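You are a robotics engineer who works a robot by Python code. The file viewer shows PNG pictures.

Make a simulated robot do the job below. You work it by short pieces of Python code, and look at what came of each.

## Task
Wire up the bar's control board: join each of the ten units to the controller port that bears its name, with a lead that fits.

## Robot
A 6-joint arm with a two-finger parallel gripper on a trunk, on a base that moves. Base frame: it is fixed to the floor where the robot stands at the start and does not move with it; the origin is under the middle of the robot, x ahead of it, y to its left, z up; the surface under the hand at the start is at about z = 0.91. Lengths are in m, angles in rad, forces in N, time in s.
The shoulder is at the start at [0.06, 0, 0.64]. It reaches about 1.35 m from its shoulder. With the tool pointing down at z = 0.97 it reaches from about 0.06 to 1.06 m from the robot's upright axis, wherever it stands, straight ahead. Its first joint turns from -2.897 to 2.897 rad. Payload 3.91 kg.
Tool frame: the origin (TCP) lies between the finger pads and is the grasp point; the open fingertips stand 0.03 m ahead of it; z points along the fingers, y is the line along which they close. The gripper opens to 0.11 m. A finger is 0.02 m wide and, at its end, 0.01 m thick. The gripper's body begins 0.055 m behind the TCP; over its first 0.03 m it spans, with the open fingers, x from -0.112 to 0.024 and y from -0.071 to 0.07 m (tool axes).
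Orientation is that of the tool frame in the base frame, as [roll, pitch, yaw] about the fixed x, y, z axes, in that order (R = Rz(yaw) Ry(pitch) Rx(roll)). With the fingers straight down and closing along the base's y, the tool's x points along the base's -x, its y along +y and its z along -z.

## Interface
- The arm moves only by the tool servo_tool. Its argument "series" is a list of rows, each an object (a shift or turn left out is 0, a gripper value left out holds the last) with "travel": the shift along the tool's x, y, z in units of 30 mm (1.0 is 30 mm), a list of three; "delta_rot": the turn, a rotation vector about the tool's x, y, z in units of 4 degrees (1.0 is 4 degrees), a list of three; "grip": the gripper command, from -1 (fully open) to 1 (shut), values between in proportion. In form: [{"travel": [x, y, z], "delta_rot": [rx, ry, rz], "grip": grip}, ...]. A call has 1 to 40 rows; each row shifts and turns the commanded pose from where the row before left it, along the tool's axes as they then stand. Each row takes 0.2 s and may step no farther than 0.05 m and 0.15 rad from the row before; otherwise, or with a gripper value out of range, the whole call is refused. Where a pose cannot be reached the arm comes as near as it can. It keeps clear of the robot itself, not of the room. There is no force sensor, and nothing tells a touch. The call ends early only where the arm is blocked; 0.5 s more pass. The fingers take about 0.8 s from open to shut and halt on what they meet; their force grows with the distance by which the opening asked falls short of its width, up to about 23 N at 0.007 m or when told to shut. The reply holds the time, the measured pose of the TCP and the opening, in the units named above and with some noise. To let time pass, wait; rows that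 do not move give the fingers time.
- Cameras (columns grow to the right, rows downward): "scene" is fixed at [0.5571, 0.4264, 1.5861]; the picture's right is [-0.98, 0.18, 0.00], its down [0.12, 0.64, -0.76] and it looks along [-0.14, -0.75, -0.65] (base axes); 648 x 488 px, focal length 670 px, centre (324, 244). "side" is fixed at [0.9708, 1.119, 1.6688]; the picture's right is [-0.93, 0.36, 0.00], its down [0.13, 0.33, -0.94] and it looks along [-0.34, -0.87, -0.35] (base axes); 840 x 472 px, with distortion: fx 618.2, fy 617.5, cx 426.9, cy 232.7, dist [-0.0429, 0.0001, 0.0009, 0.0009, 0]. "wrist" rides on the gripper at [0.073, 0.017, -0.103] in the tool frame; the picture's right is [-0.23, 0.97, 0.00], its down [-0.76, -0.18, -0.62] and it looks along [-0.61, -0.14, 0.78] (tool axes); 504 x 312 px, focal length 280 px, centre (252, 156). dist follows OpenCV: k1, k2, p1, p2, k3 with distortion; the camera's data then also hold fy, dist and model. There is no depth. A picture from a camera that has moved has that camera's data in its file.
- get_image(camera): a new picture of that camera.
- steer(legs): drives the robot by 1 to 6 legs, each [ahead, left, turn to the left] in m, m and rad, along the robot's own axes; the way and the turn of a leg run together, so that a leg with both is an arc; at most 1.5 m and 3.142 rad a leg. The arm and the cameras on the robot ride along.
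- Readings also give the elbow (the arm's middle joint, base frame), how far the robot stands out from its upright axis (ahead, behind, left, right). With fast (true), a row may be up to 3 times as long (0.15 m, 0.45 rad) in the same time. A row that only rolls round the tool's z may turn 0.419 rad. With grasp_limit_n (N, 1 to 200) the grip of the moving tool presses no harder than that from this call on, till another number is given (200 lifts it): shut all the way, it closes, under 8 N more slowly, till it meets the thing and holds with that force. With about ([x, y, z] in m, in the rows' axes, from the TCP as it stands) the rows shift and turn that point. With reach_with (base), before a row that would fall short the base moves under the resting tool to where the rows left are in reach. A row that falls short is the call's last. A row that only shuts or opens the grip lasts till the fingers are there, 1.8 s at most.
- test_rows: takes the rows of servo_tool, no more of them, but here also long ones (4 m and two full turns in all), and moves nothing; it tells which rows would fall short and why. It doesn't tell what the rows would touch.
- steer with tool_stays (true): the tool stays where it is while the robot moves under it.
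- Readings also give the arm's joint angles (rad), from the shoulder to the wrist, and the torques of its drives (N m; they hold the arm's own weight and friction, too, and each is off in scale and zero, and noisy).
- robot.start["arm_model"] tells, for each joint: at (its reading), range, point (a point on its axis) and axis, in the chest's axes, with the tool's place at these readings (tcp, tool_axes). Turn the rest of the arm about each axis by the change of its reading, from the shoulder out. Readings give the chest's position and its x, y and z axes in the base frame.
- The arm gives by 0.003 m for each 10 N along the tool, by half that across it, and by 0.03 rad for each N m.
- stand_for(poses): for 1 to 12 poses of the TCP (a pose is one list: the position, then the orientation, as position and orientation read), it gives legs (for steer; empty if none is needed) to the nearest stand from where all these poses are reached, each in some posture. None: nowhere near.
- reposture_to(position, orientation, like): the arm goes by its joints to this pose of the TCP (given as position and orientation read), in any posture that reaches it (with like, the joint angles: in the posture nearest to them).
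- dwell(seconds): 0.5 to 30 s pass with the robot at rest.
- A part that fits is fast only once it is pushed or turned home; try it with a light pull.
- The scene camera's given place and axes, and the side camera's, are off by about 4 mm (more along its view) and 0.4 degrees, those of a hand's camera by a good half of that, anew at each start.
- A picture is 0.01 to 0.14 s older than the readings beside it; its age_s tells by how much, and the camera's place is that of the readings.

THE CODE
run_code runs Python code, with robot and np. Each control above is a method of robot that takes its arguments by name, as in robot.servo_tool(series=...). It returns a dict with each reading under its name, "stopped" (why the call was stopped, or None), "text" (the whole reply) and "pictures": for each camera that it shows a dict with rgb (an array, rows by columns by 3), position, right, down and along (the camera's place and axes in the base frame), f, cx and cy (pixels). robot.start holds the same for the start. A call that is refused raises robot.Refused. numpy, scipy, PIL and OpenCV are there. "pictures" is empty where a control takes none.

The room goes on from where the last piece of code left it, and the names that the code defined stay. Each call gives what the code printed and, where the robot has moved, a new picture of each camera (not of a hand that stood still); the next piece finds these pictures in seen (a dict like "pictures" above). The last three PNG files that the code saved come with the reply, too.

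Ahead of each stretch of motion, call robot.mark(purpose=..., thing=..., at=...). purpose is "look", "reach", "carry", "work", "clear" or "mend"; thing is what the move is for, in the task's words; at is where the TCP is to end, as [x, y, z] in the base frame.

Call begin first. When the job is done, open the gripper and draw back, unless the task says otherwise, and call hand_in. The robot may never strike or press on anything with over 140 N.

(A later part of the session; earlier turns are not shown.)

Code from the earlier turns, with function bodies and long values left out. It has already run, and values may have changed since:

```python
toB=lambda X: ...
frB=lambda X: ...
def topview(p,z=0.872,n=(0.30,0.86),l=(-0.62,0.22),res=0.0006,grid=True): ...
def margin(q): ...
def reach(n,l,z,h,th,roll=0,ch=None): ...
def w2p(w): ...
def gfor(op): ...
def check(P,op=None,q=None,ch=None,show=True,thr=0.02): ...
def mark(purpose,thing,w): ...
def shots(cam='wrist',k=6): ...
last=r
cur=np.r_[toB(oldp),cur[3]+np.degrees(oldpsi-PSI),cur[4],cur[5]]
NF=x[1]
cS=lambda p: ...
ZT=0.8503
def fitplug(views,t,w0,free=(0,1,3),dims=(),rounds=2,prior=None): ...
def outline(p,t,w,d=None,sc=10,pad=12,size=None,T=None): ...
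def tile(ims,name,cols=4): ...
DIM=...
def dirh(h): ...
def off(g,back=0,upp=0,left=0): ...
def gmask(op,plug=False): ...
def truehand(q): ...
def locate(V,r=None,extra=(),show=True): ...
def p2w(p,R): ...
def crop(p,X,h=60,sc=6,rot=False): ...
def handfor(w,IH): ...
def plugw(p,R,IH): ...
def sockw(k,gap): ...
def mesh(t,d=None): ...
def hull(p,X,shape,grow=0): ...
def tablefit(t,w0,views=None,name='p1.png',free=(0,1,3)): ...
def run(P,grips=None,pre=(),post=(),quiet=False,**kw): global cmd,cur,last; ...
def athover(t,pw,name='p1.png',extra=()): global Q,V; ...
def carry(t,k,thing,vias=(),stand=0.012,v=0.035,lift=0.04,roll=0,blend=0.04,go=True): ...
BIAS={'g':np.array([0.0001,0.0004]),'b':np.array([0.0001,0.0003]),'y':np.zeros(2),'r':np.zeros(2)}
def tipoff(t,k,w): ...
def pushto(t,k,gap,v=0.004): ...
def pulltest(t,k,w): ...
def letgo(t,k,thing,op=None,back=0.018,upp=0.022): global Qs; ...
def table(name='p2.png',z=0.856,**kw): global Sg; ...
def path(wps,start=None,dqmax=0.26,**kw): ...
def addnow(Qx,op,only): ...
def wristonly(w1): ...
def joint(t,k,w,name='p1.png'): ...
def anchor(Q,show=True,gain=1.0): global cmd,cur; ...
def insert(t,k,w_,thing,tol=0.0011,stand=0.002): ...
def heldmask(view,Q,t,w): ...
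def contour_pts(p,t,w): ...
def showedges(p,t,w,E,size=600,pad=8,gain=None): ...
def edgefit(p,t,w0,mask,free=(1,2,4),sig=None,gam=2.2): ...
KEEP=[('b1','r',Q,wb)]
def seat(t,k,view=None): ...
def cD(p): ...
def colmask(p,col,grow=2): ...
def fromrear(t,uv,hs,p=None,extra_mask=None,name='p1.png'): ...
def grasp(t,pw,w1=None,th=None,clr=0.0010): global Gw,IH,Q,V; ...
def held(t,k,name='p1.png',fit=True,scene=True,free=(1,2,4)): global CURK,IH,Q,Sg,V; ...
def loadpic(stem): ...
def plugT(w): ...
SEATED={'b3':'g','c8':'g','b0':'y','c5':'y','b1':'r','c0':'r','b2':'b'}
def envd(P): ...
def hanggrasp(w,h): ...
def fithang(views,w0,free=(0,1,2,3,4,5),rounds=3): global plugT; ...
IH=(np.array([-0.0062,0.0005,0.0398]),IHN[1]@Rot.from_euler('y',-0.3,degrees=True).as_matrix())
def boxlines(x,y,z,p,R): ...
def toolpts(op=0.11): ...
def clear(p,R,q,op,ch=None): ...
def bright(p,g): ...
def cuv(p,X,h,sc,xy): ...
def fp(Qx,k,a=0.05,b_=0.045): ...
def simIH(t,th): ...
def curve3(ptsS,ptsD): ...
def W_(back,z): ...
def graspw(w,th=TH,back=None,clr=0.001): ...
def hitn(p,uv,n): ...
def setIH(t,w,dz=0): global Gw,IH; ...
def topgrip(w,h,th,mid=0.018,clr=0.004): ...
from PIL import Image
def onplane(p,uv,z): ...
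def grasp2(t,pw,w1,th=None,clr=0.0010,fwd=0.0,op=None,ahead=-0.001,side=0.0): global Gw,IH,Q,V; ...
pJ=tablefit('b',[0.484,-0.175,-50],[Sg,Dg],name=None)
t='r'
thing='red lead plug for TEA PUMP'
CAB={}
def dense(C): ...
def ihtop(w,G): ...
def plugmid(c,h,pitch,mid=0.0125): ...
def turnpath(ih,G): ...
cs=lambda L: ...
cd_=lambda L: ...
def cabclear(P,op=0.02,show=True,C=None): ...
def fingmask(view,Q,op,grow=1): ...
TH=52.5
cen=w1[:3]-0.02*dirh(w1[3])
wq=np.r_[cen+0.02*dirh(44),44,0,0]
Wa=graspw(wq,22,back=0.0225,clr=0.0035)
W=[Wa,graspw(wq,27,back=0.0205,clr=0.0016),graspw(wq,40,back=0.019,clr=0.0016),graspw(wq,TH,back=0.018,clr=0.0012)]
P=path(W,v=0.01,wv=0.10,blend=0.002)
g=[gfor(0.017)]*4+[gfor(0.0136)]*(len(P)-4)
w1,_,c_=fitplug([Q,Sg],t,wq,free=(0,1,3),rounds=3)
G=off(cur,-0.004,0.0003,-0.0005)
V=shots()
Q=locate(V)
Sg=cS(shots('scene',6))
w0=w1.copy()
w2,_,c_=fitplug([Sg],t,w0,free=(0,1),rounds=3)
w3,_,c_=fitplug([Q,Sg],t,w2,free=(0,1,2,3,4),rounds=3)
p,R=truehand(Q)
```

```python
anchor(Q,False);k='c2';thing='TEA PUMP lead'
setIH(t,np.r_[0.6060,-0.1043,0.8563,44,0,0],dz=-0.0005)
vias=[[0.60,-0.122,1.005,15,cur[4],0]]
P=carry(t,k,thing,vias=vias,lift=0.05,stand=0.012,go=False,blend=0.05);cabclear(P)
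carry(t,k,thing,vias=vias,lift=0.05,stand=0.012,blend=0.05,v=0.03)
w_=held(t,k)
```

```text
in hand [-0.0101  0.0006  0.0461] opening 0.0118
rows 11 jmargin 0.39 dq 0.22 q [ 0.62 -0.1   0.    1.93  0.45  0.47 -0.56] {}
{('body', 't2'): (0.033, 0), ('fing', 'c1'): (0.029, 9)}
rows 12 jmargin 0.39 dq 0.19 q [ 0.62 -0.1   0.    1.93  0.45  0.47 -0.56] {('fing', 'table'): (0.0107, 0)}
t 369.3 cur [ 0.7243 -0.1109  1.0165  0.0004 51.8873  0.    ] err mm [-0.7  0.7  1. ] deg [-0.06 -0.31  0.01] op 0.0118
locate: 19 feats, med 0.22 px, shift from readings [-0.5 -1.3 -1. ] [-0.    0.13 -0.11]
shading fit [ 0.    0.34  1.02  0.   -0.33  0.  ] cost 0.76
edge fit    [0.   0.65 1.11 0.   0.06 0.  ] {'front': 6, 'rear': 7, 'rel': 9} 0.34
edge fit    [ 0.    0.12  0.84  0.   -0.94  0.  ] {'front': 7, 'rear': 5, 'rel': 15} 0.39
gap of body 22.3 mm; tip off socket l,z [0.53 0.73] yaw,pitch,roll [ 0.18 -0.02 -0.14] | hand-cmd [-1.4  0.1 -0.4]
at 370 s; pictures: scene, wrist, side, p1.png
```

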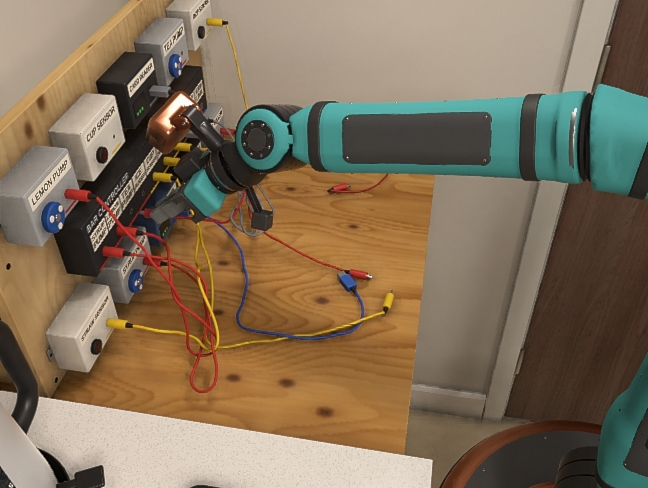

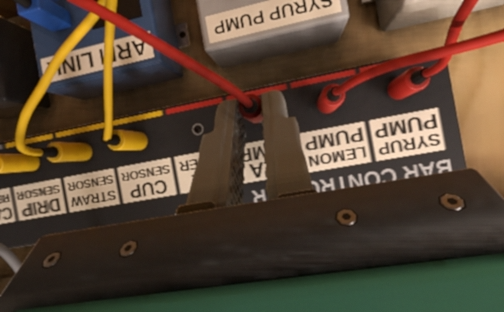

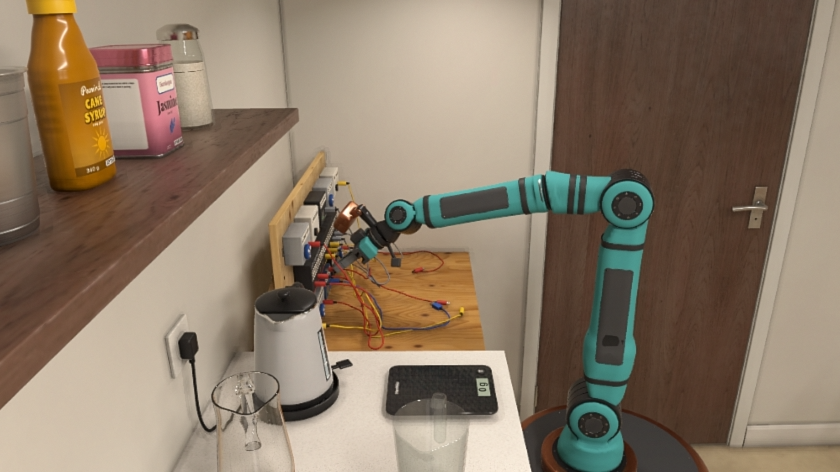

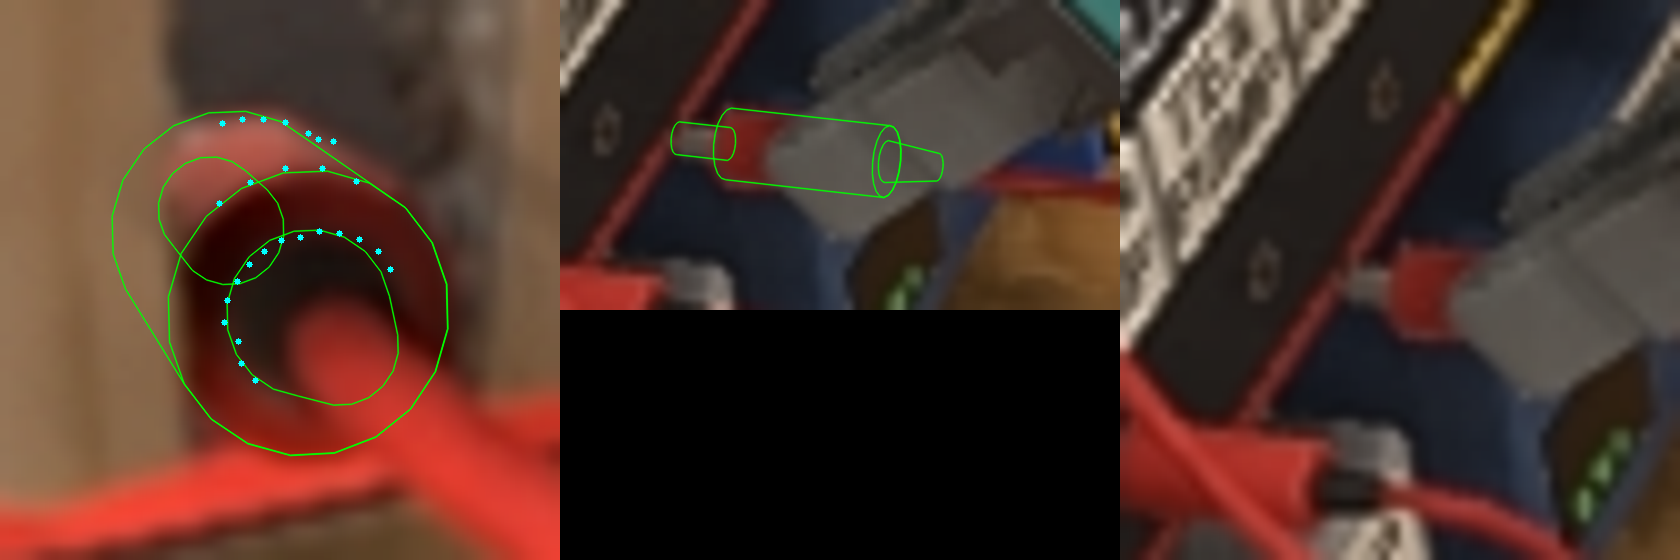

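```python
sc=[1e3,1e3,1e3,1,1,1];w=plugw(*truehand(Q),IH)
Sg=cS(shots('scene',10));Sg['mask']=fingmask(Sg,Q,last['opening'])
for nm,views,fr in[('wrist',[Q],(1,2,3,4)),('both',[Q,Sg],(0,1,2,3,4)),('scene',[Sg],(0,2))]:
    ww,_,c_=fitplug(views,t,w_,free=fr,rounds=2);print(nm,((ww-w)*sc).round(2),'%.2f'%c_,(tipoff(t,k,ww)*1e3).round(2))
    if nm=='both':wb=ww
for gam in(0.5,1,2.2):
    we,E,n_,rms=edgefit(Q,t,w_,Q['mask'],free=(1,2,3,4),gam=gam);print(gam,((we-w)*sc).round(2),n_,'%.2f'%rms,(tipoff(t,k,we)*1e3).round(2))
ims=[outline(Q,t,wb,size=560,pad=8)[::-1,::-1],outline(Sg,t,wb,size=560,pad=8)]
for kk,tt,Qk,wk in KEEP:
    if kk in('c0','c1'):ims.append(outline(Qk,tt,wk,size=560,pad=8)[::-1,::-1])
tile(ims,'p1.png',2)
```

```text
wrist [ 0.   -0.9   0.69 -2.22 -0.97  0.  ] 0.67 [-1.06  0.3 ]
both [-0.08 -0.59  0.58 -1.71 -1.17  0.  ] 1.06 [-0.67  0.16]
scene [-0.06  0.34 -0.24  0.   -0.33  0.  ] 1.90 [ 0.53 -0.53]
0.5 [ 0.    0.1   0.94 -1.15 -0.39  0.  ] {'front': 7, 'rear': 7, 'rel': 11} 0.36 [0.11 0.65]
1 [ 0.   -0.36  0.73 -1.6  -0.9   0.  ] {'front': 8, 'rear': 7, 'rel': 15} 0.33 [-0.43  0.35]
2.2 [ 0.   -0.23  0.68 -0.97 -1.14  0.  ] {'front': 7, 'rear': 6, 'rel': 16} 0.42 [-0.19  0.27]
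at 370 s; pictures: p1.png
```

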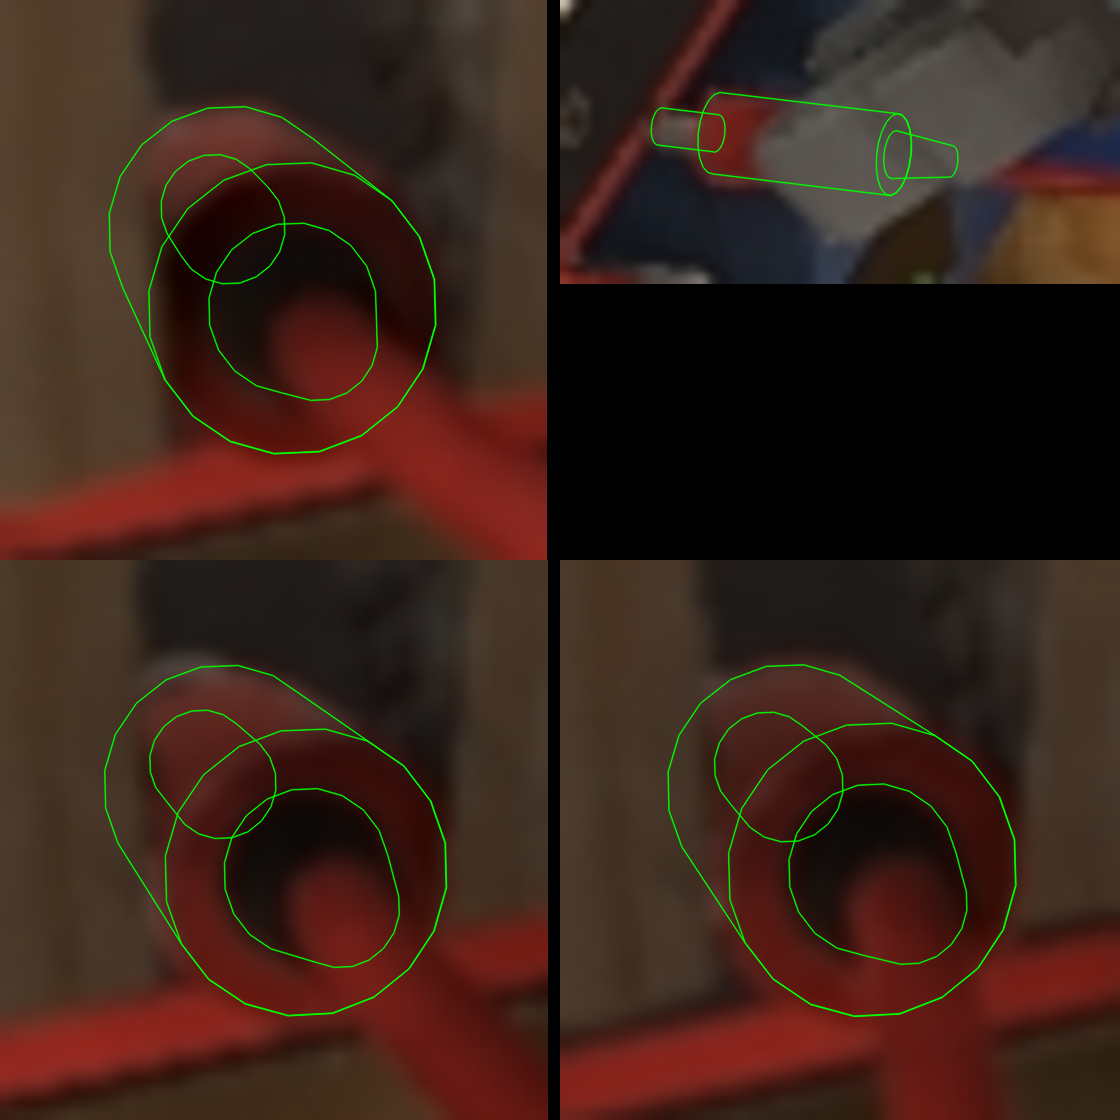

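```python
for kk,tt,Qk,wk in KEEP:
    if tt=='r' and kk[0]=='c' or kk=='b1':
        CURK=kk;ww,_,c_=fitplug([Qk],tt,wk,free=(1,2,3,4),rounds=2);s=kk+' shade '+str(((ww-wk)*sc).round(2)[1:5])
        for gam in(0.5,1,2.2):
            we,E,n_,rms=edgefit(Qk,tt,wk,Qk['mask'],free=(1,2,3,4),gam=gam);s+=' '+str(((we-wk)*sc).round(2)[1:5])
        print(s)
CURK=k;print(BIAS)
```

```text
b1 shade [-1.77 -0.45 -3.03 -1.18] [ 0.05 -0.78  0.29 -1.48] [ 0.   -0.31  0.07 -0.59] [-0.22 -0.16 -0.54 -0.53]
c0 shade [-1.49 -0.73 -2.54 -1.2 ] [-0.22 -0.03 -0.45  0.43] [-0.29 -0.05 -0.7   0.31] [-0.47 -0.3  -1.42 -0.58]
c1 shade [-1.45  0.08 -2.8   0.21] [-0.63  0.39 -1.37  1.22] [-0.82  0.28 -1.82  0.87] [-0.79  0.16 -2.05  0.22]
c2 shade [-1.24 -0.33 -2.22 -0.64] [-0.24 -0.07 -1.15 -0.06] [-0.7  -0.29 -1.6  -0.57] [-0.56 -0.34 -0.97 -0.81]
{'g': array([0.0001, 0.0004]), 'b': array([0.    , 0.0001]), 'y': array([0.    , 0.0002]), 'r': array([0.    , 0.0001])}
at 370 s; pictures: none, as the robot has not moved
```

```python
w_[2]-=0.00035;w_[4]-=0.5;w_[1]-=0.0001
w_=insert(t,k,w_,thing)
```

```text
rows 4 jmargin 0.63 dq 0.01 q [ 0.61 -0.09  0.    1.92  0.47  0.45 -0.58] {}
t 370.7 cur [ 0.734  -0.1111  1.0154 -0.0016 52.7181  0.    ] err mm [ 1.   0.6 -1.3] deg [0.02 0.29 0.05] op 0.0118
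locate: 16 feats, med 0.28 px, shift from readings [-0.1 -0.9 -1.2] [-0.2   0.1   0.02]
gap of body 9.9 mm; tip off socket l,z [-0.01 -0.42] yaw,pitch,roll [ 0.14  0.03 -0.02] | hand-cmd [ 1.  -0.1 -0.4]
  pushed to 0.0024999999999999996 force [7.7 1.2 0.7]
locate: 16 feats, med 0.28 px, shift from readings [-0.6 -0.8 -0.8] [-0.09  0.13  0.  ]
gap of body 4.9 mm; tip off socket l,z [0.   0.02] yaw,pitch,roll [ 0.09 -0.54  0.03] | hand-cmd [-2.2 -0.1  0.3]
  pushed to -0.0072 force [18.2 -0.7  2.5]
locate: 17 feats, med 0.34 px, shift from readings [-0.4 -0.4 -1.2] [-0.08  0.15 -0.02]
gap of body -1.5 mm; tip off socket l,z [-0.05 -0.06] yaw,pitch,roll [-0.25 -0.95  0.18] | hand-cmd [-5.4  0.1  0.6]
at 374 s; pictures: scene, wrist, side, p1.png
```

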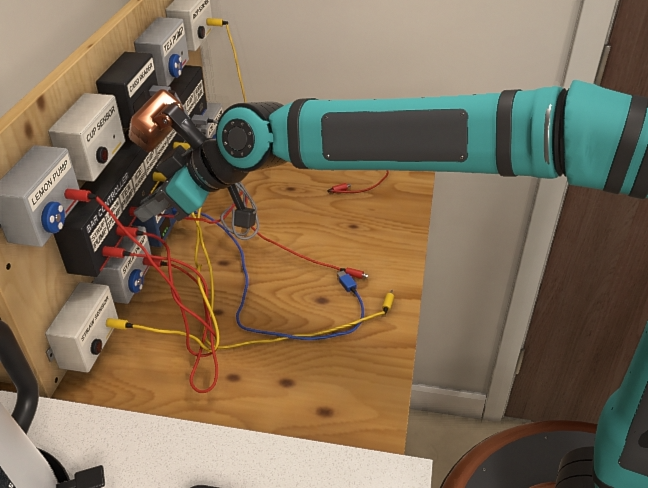

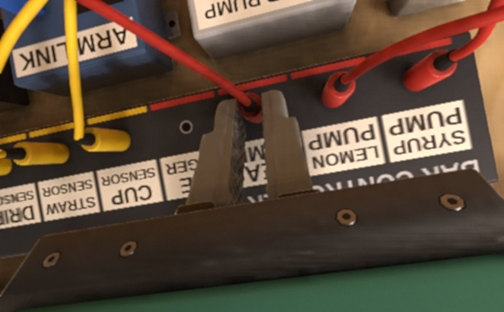

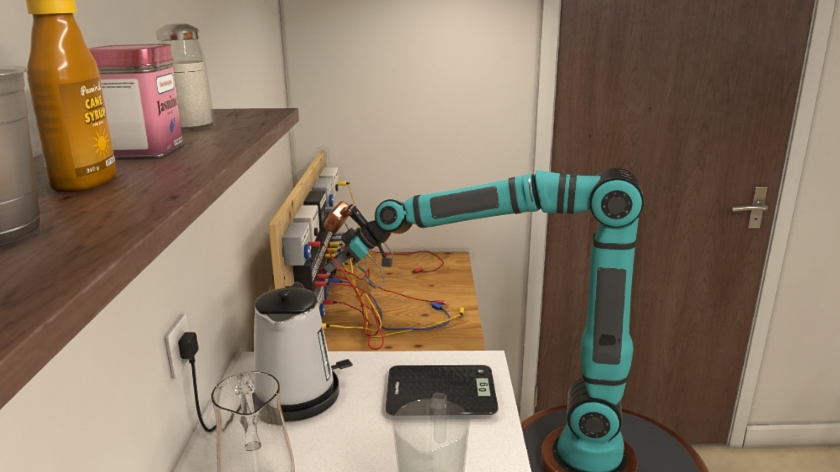

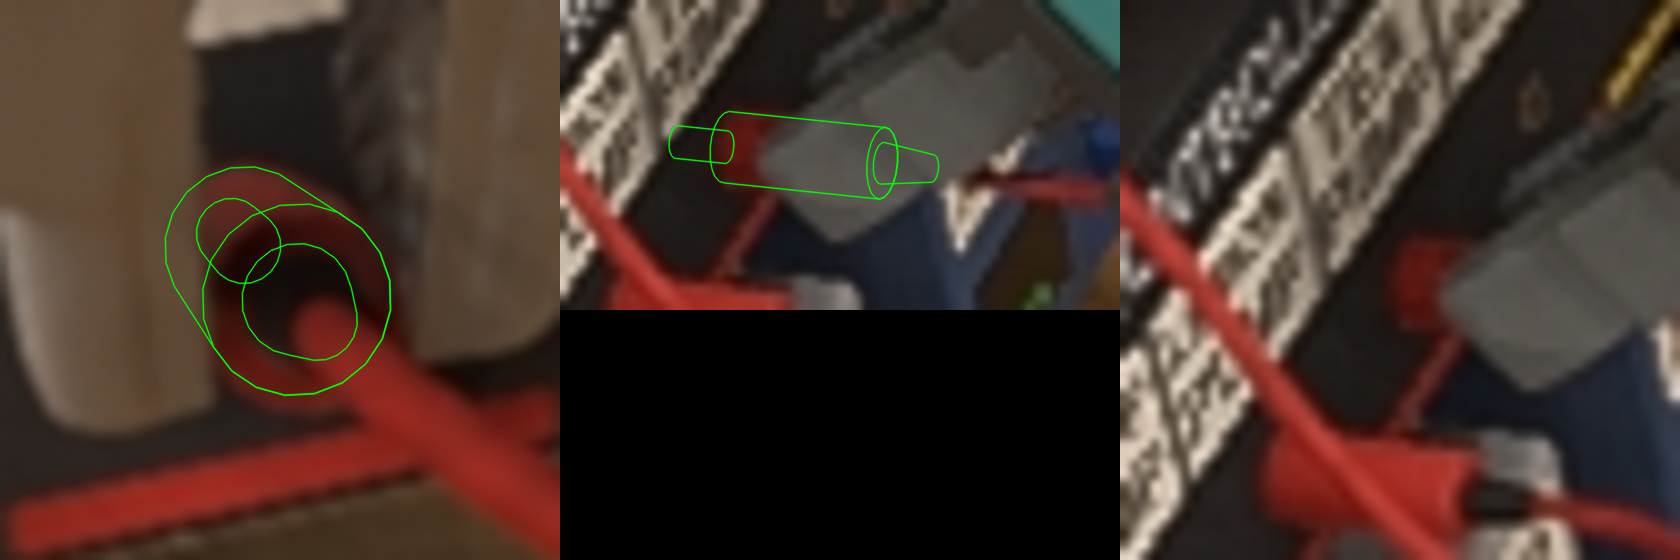

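```python
Sg['mask']=fingmask(Sg,Q,last['opening']);ww,_,c_=fitplug([Sg],t,sockw(k,0),free=(0,),rounds=2);print('gap by scene',(NF-ww[0])*1e3)
if abs(NF-ww[0])<0.0012 and pulltest(t,k,w_):
    letgo(t,k,thing,0.021,back=0.03,upp=0.025);SEATED[k]=t;CURK=None
table()
```

```text
gap by scene -4.005312274507289
at 374 s; pictures: p2.png
```

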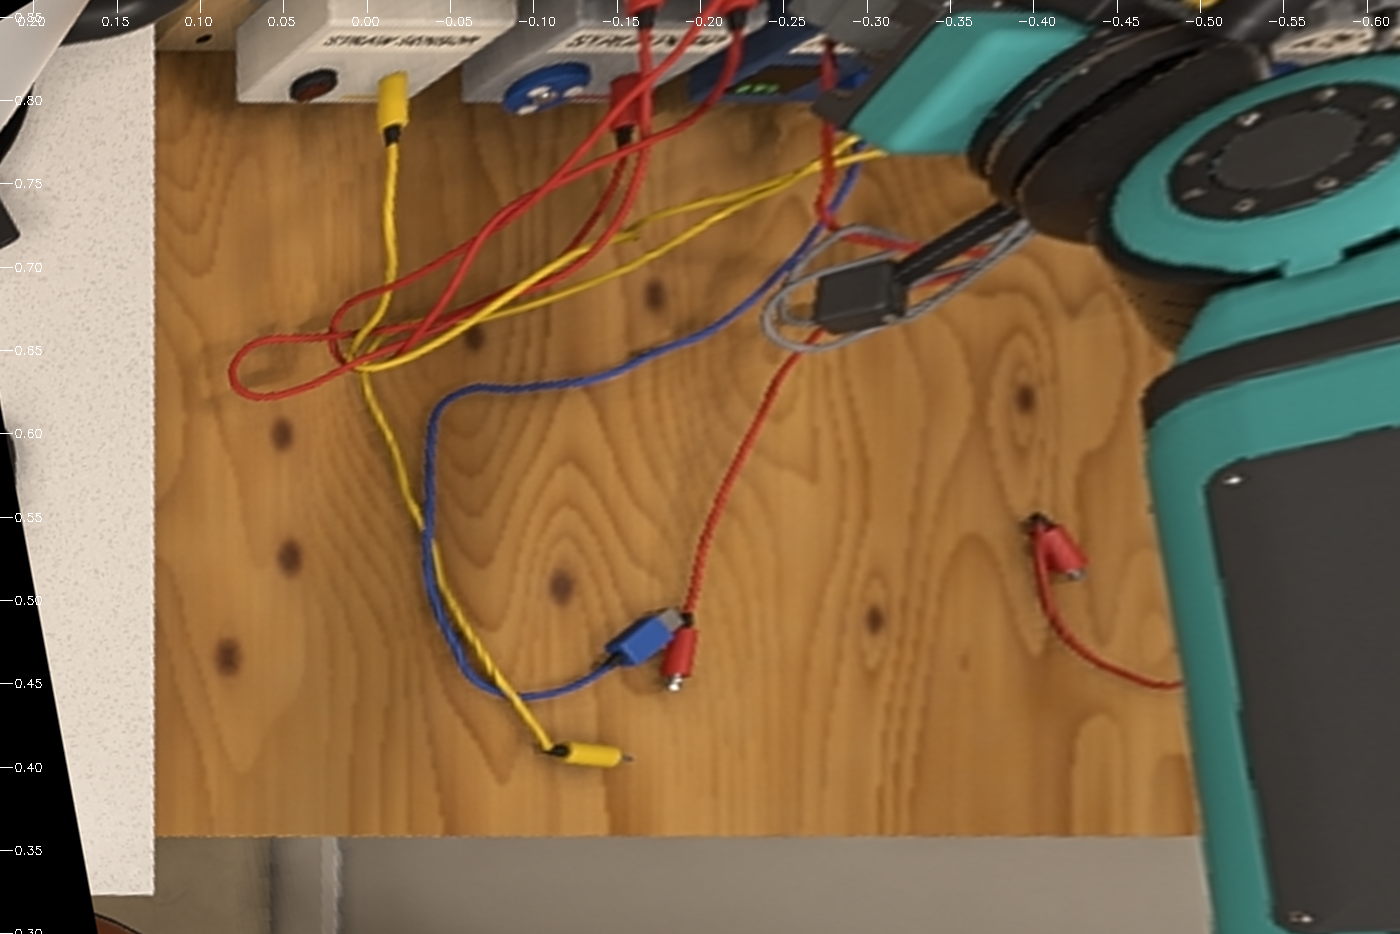

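```python
tile([outline(Sg,'r',sockw(kk,0),size=560,pad=10) for kk in('c2','c1','c0')],'p2.png',3)
ok=pulltest(t,k,w_);print(ok)
```

```text
pull: force [-3.3  1.1 -0.6]
locate: 17 feats, med 0.32 px, shift from readings [ 0.2 -0.4 -1.1] [-0.08  0.17 -0.01]
gap of body -2.0 mm; tip off socket l,z [0.02 0.  ] yaw,pitch,roll [-0.24 -0.23  0.1 ] | hand-cmd [2.  0.2 0.2]
  came out by -0.46 mm
True
at 375 s; pictures: scene, wrist, side, p2.png, p0.png
```

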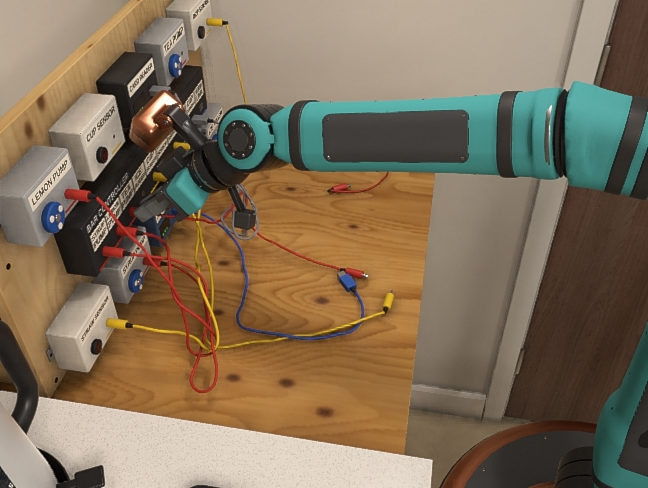

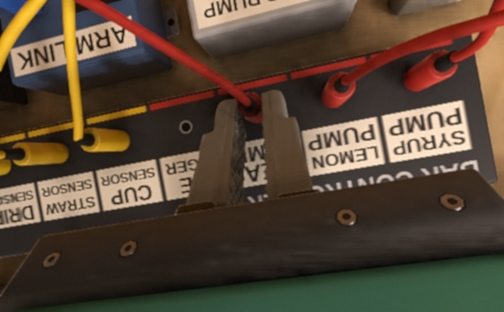

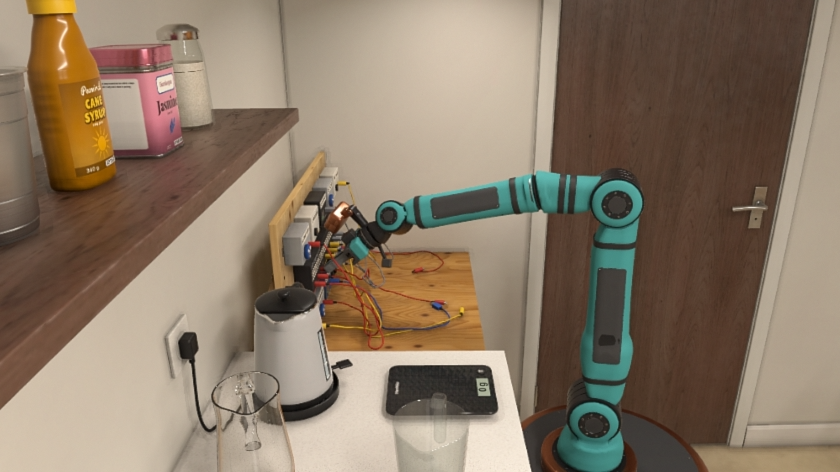

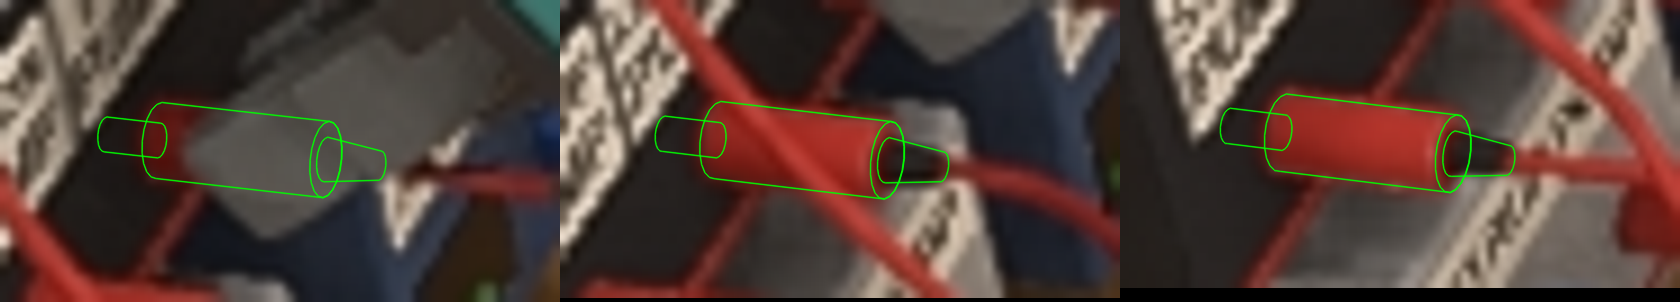

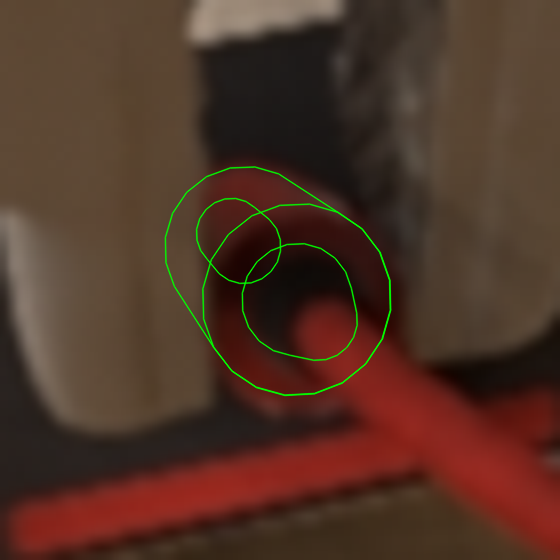

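```python
letgo(t,k,thing,0.021,back=0.035,upp=0.03);SEATED[k]=t;CURK=None
S8=cS(shots('scene',10));D8=cD(shots('side',10));Sg,Dg=S8,D8
X1b=[0.63,-0.24,0.92]
Image.fromarray(crop(S8,frB(X1b),110,5)).save('p2.png');Image.fromarray(crop(D8,frB(X1b),60,9)).save('p3.png')
```

```text
locate: 22 feats, med 0.26 px, shift from readings [-0.5 -0.5 -1.1] [-0.08 -0.03 -0.  ]
seated plug off [ 0.   -0.05  0.43 -0.19  1.68  0.  ] cost 2.31
at 377 s; pictures: scene, wrist, side, p1.png, p2.png, p3.png
```

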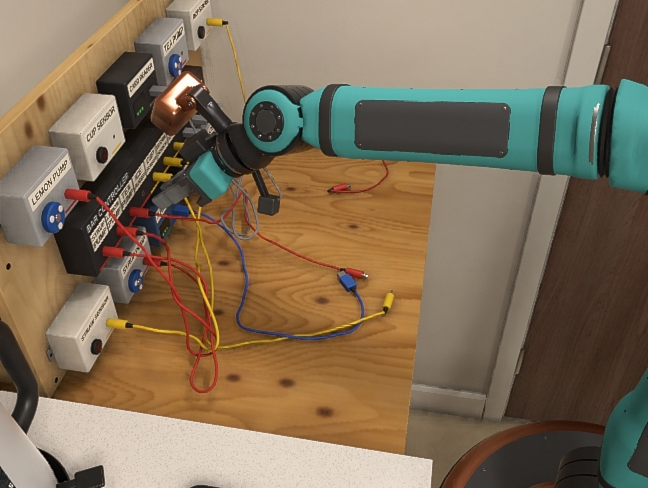

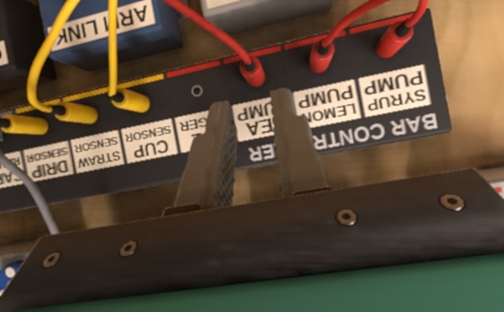

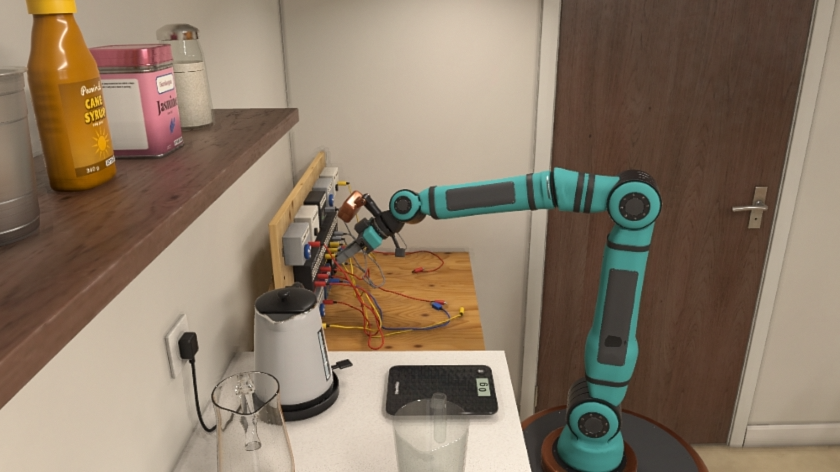

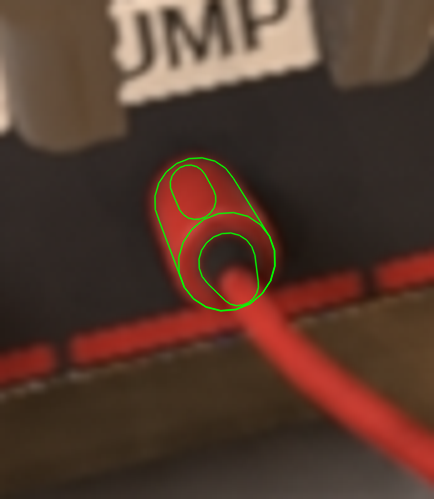

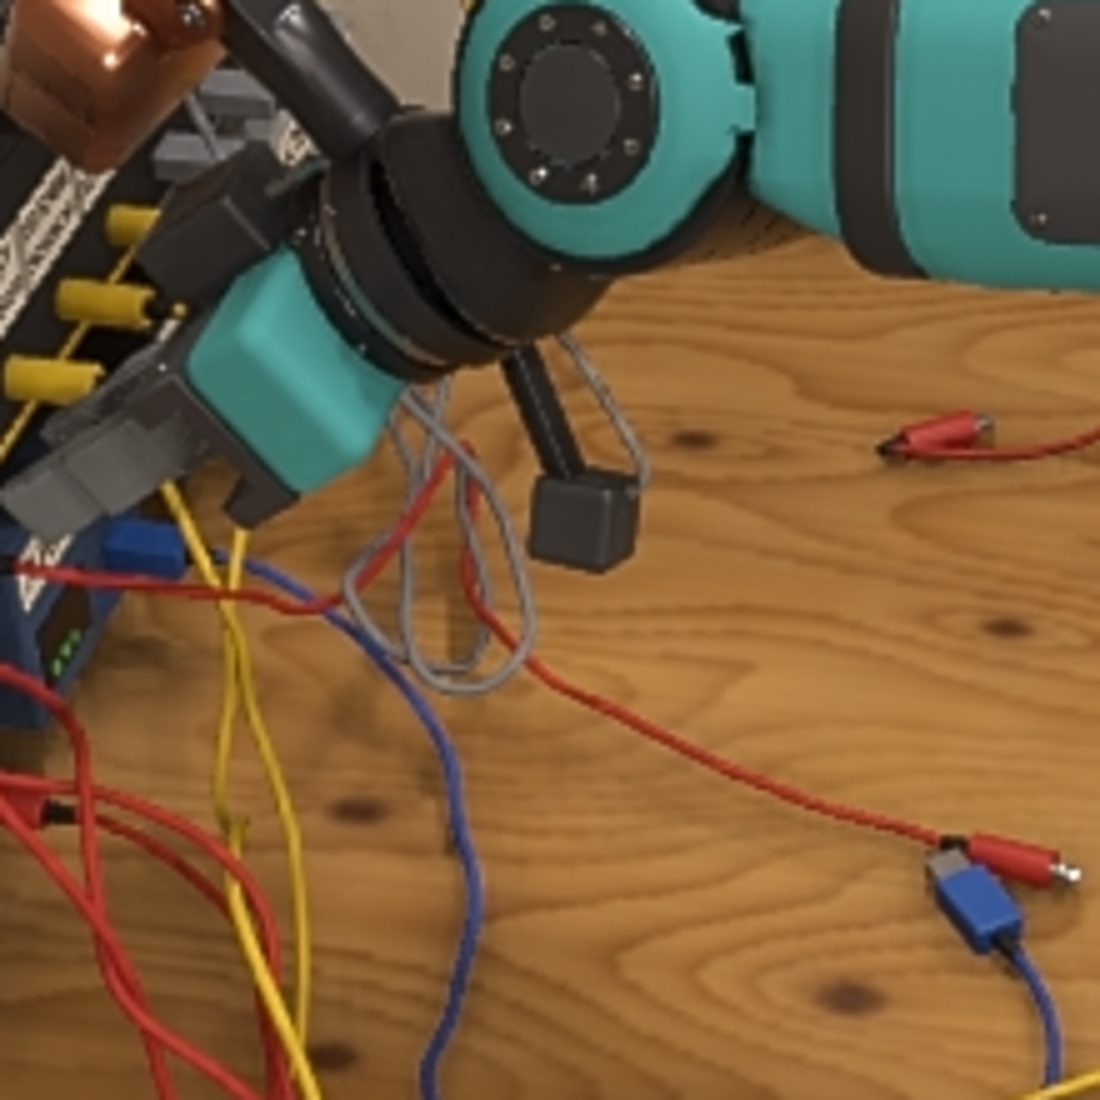

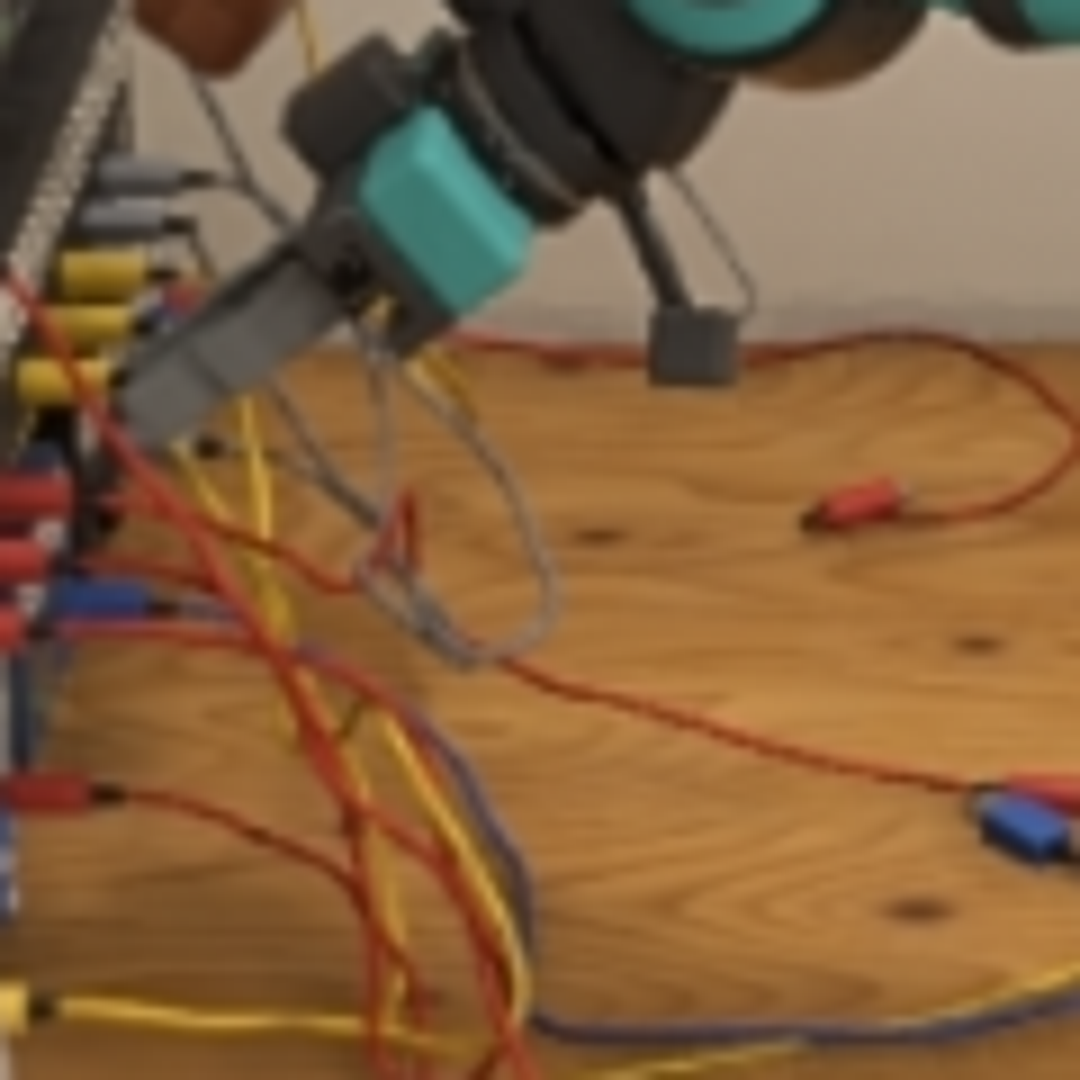

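```python
def plugmask(view,t,w,grow=1):
    o,Rp=plugT(w);d=DIM[t];sh=view['rgb'].shape[:2]
    pts=np.vstack([np.vstack([f[0] for f in m[2]]) for m in mesh(t)[1:]])
    return ~hull(view,pts@Rp.T+o,sh,grow)
try:
    S_=dict(S8,mask=plugmask(S8,'b',pJ));D_=dict(D8,mask=plugmask(D8,'b',pJ))
except Exception as e: print(e);S_,D_=S8,D8
p4=tablefit('r',[0.455,-0.186,173],[S_,D_],name='p1.png')
pJ=tablefit('b',pJ,[dict(S8,mask=plugmask(S8,'r',p4)),dict(D8,mask=plugmask(D8,'r',p4))],name='p3.png')
im=topview(S8,z=0.856,n=(0.39,0.54),l=(-0.26,-0.08),res=0.00015)
Image.fromarray(im).save('p2.png') if isinstance(im,np.ndarray) else im.save('p2.png')
for h in(-150,-160,-170,-180,-187,173):
    for th in(22,30):
        G=graspw(np.r_[p4[:3],h,0,0],th);q,e=reach(*G[:5]);print(h,th,q.round(2),'%.4f'%e,'%.2f'%margin(q))
for th in(15,18,20,22,25,30):
    ih=simIH('r',th);A=handfor(sockw('t3',-0.001),ih);q,e=reach(*A[:5]);d=clear(*w2p(A),q,0.022);print(th,'%.2f'%margin(q),{k_:round(float(v),4) for k_,v in d.items() if v<0.02})
```

```text
plug r [  0.4544  -0.1837   0.8563 168.817    0.       0.    ] cost 2.36
plug b [  0.4837  -0.1731   0.8563 -52.084    0.       0.    ] cost 3.11
-150 22 [ 0.67 -0.1   0.    2.05 -0.28  1.46  2.38] 0.0000 0.51
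-150 30 [ 0.63 -0.06  0.    2.04 -0.36  1.55  2.43] 0.0000 0.46
-160 22 [ 0.7  -0.08  0.    2.03 -0.24  1.5   2.52] 0.0000 0.48
-160 30 [ 0.66 -0.04  0.    2.01 -0.31  1.6   2.56] 0.0000 0.41
-170 22 [ 0.73 -0.06  0.    2.02 -0.19  1.53  2.65] 0.0000 0.35
-170 30 [ 0.7  -0.01  0.    1.99 -0.25  1.63  2.68] 0.0000 0.32
-180 22 [ 0.75 -0.05  0.    2.   -0.14  1.55  2.78] 0.0000 0.22
-180 30 [ 0.74  0.    0.    1.97 -0.18  1.66  2.8 ] 0.0000 0.20
-187 22 [ 0.78 -0.04  0.    2.   -0.11  1.56  2.88] 0.0000 0.13
-187 30 [ 0.76  0.01  0.    1.96 -0.14  1.67  2.89] 0.0000 0.11
173 22 [ 0.78 -0.04  0.    2.   -0.11  1.56 -3.41] 0.0000 -0.41
173 30 [ 0.76  0.01  0.    1.96 -0.14  1.67 -3.39] 0.0000 -0.39
15 0.44 {('fing', 'board'): 0.0035, ('fing', 'knobs'): 0.001, ('body', 'board'): 0.0125, ('brown', 'board'): 0.016, ('brown', 'back'): 0.0135}
18 0.50 {('fing', 'board'): 0.0035, ('fing', 'knobs'): 0.001, ('body', 'board'): 0.0169, ('brown', 'board'): 0.0181}
20 0.54 {('fing', 'board'): 0.0035, ('fing', 'knobs'): 0.001, ('body', 'board'): 0.0197, ('brown', 'board'): 0.0193}
22 0.58 {('fing', 'board'): 0.0035, ('fing', 'knobs'): 0.001}
25 0.64 {('fing', 'board'): 0.0035, ('fing', 'knobs'): 0.001}
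30 0.73 {('fing', 'board'): 0.0035, ('fing', 'knobs'): 0.001}
at 377 s; pictures: p1.png, p3.png, p2.png
```

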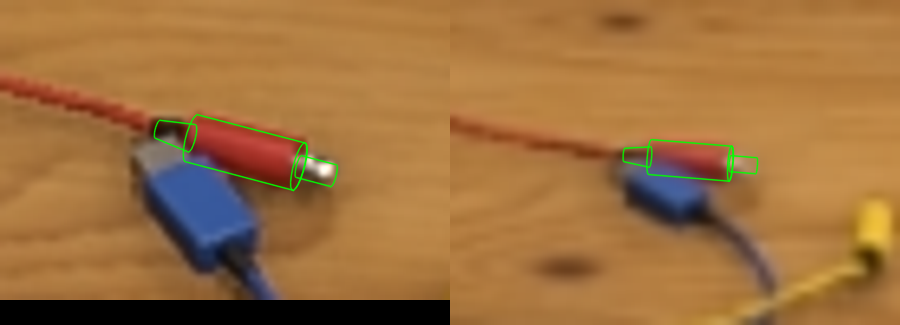

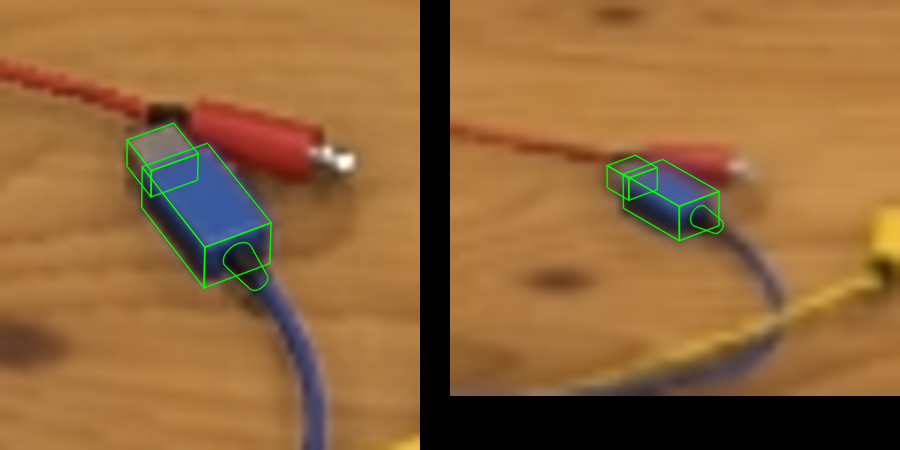

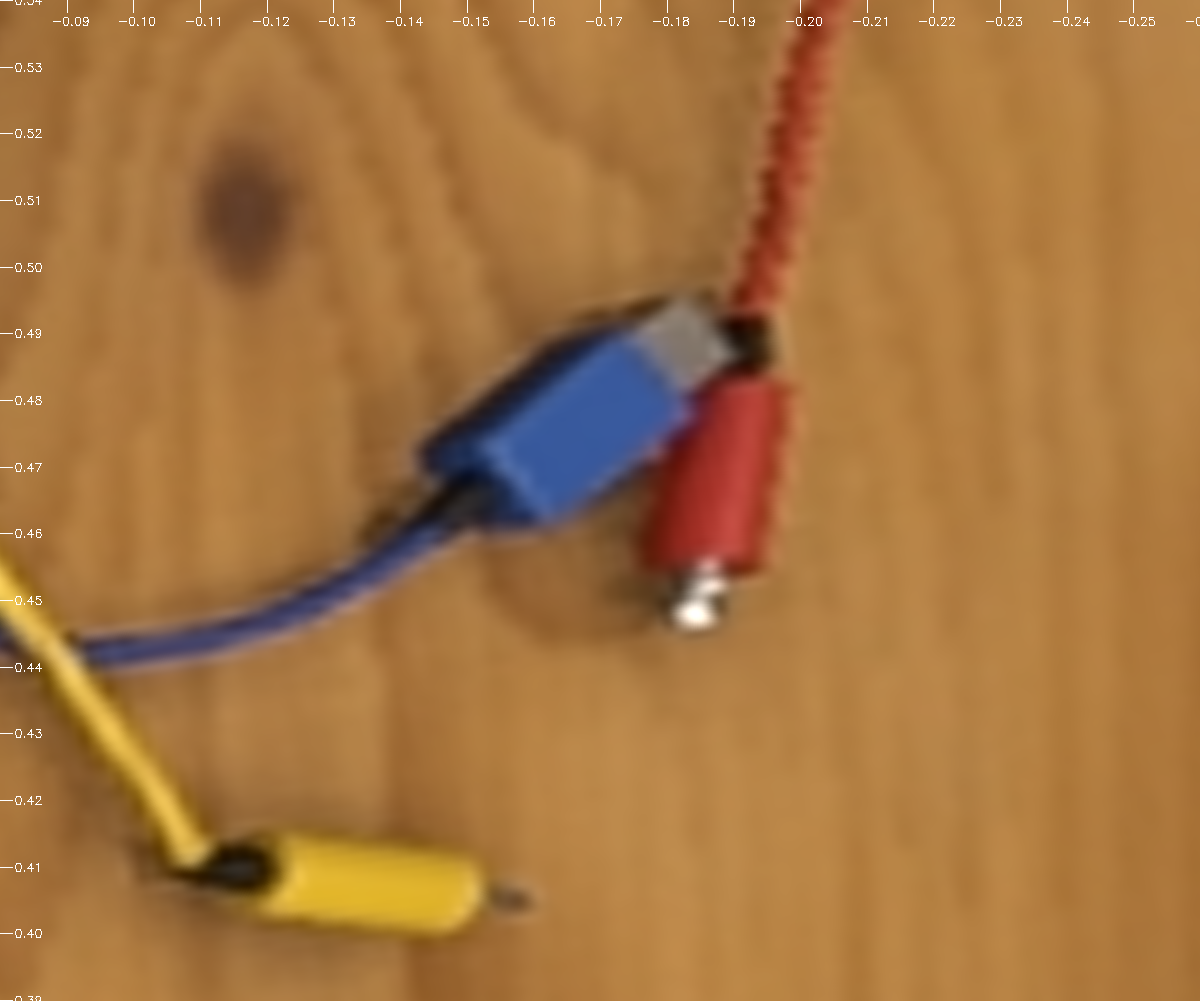

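```python
cs=lambda L:[cuv(S8,X1b,110,5,x) for x in L];cd_=lambda L:[cuv(D8,X1b,60,9,x) for x in L]
a=curve3(cs([(410,400),(470,462),(512,530),(530,610),(515,665),(470,690)]),cd_([(380,330),(440,395),(500,470),(545,550),(553,610),(520,645),(470,660)]))
b_=curve3(cs([(470,690),(420,675),(375,635),(350,590),(380,540),(420,470),(440,400)]),cd_([(470,660),(430,640),(385,605),(360,570),(380,520),(385,430),(375,350)]))
c_=curve3(cs([(20,570),(150,585),(260,597),(315,607),(370,570),(420,510),(462,448)]),cd_([(125,500),(200,528),(280,555),(330,588),(365,575),(390,530),(408,495)]))
d_=curve3(cs([(468,480),(470,590),(520,655),(620,715),(780,790),(940,842)]),cd_([(410,510),(412,570),(450,630),(520,672),(650,715),(800,765),(975,792)]))
for x in(a,b_,c_,d_):print(x.round(3).tolist())
CAB['t2']=np.vstack([[[0.753,-0.25,1.117]],a]);CAB['c7']=np.vstack([b_,[[0.753,-0.341,0.992]]]);CAB['c2']=c_;CAB.pop('c8')
for th in(12,15,18,22,25):
    G=graspw(p4,th);G[3]-=360;print(th,end=' ');cabclear([G,off(G,0,0.02)])
```

```text
[[0.666, -0.221, 0.988], [0.65, -0.225, 0.964], [0.636, -0.218, 0.944], [0.627, -0.2, 0.927], [0.623, -0.168, 0.93], [0.62, -0.117, 0.962]]
[[0.649, -0.191, 0.901], [0.658, -0.178, 0.913], [0.674, -0.184, 0.922], [0.684, -0.195, 0.93], [0.688, -0.236, 0.919], [0.687, -0.279, 0.917], [0.689, -0.311, 0.924]]
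[[0.744, -0.101, 1.0], [0.723, -0.136, 0.973], [0.702, -0.166, 0.948], [0.691, -0.181, 0.934], [0.687, -0.221, 0.919], [0.699, -0.306, 0.878], [0.72, -0.419, 0.823]]
[[0.681, -0.308, 0.893], [0.666, -0.256, 0.886], [0.642, -0.231, 0.881], [0.603, -0.214, 0.874], [0.548, -0.206, 0.858], [0.493, -0.194, 0.853]]
12 {}
15 {}
18 {}
22 {('cam', 't2'): (0.025, 0)}
25 {('cam', 't2'): (0.018, 0)}
at 377 s; pictures: none, as the robot has not moved
```

```python
t='r';TH=19;thing='second plug of the TEA PUMP lead';pw=p4.copy();pw[3]-=360
G=graspw(pw,TH);Hv=off(G,-0.014,0.018)
vias=[[0.59,-0.125,1.07,-35,42,0],[0.47,-0.17,1.0,-165,21,0],off(Hv,0,0.03),Hv]
P=path(vias,v=0.045,wv=0.14,blend=0.05);res=check(P,op=0.021,thr=0.02);cabclear(P)
assert res[0]>0.02
mark('reach',thing,G);run(P,grips=gfor(0.0175))
w1=athover(t,pw)
```

```text
rows 28 jmargin 0.08 dq 0.25 q [ 0.8  -0.09  0.    2.   -0.08  1.55  2.92] {('fing', 'table'): (0.019, 27)}
{('fing', 'c2'): (0.033, 0)}
t 382.7 cur [   0.4639   -0.1856    0.9009 -191.183    19.        0.    ] err mm [1.  1.9 2.2] deg [-0.04  0.26 -0.19] op 0.0178
locate: no features
wrist fit: along 0.5 left -0.1 mm, heading -191.0 (0.2) cost 3.41 | hand-cmd [0.5 2.4 1.5]
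at 383 s; pictures: scene, wrist, side, p1.png
```

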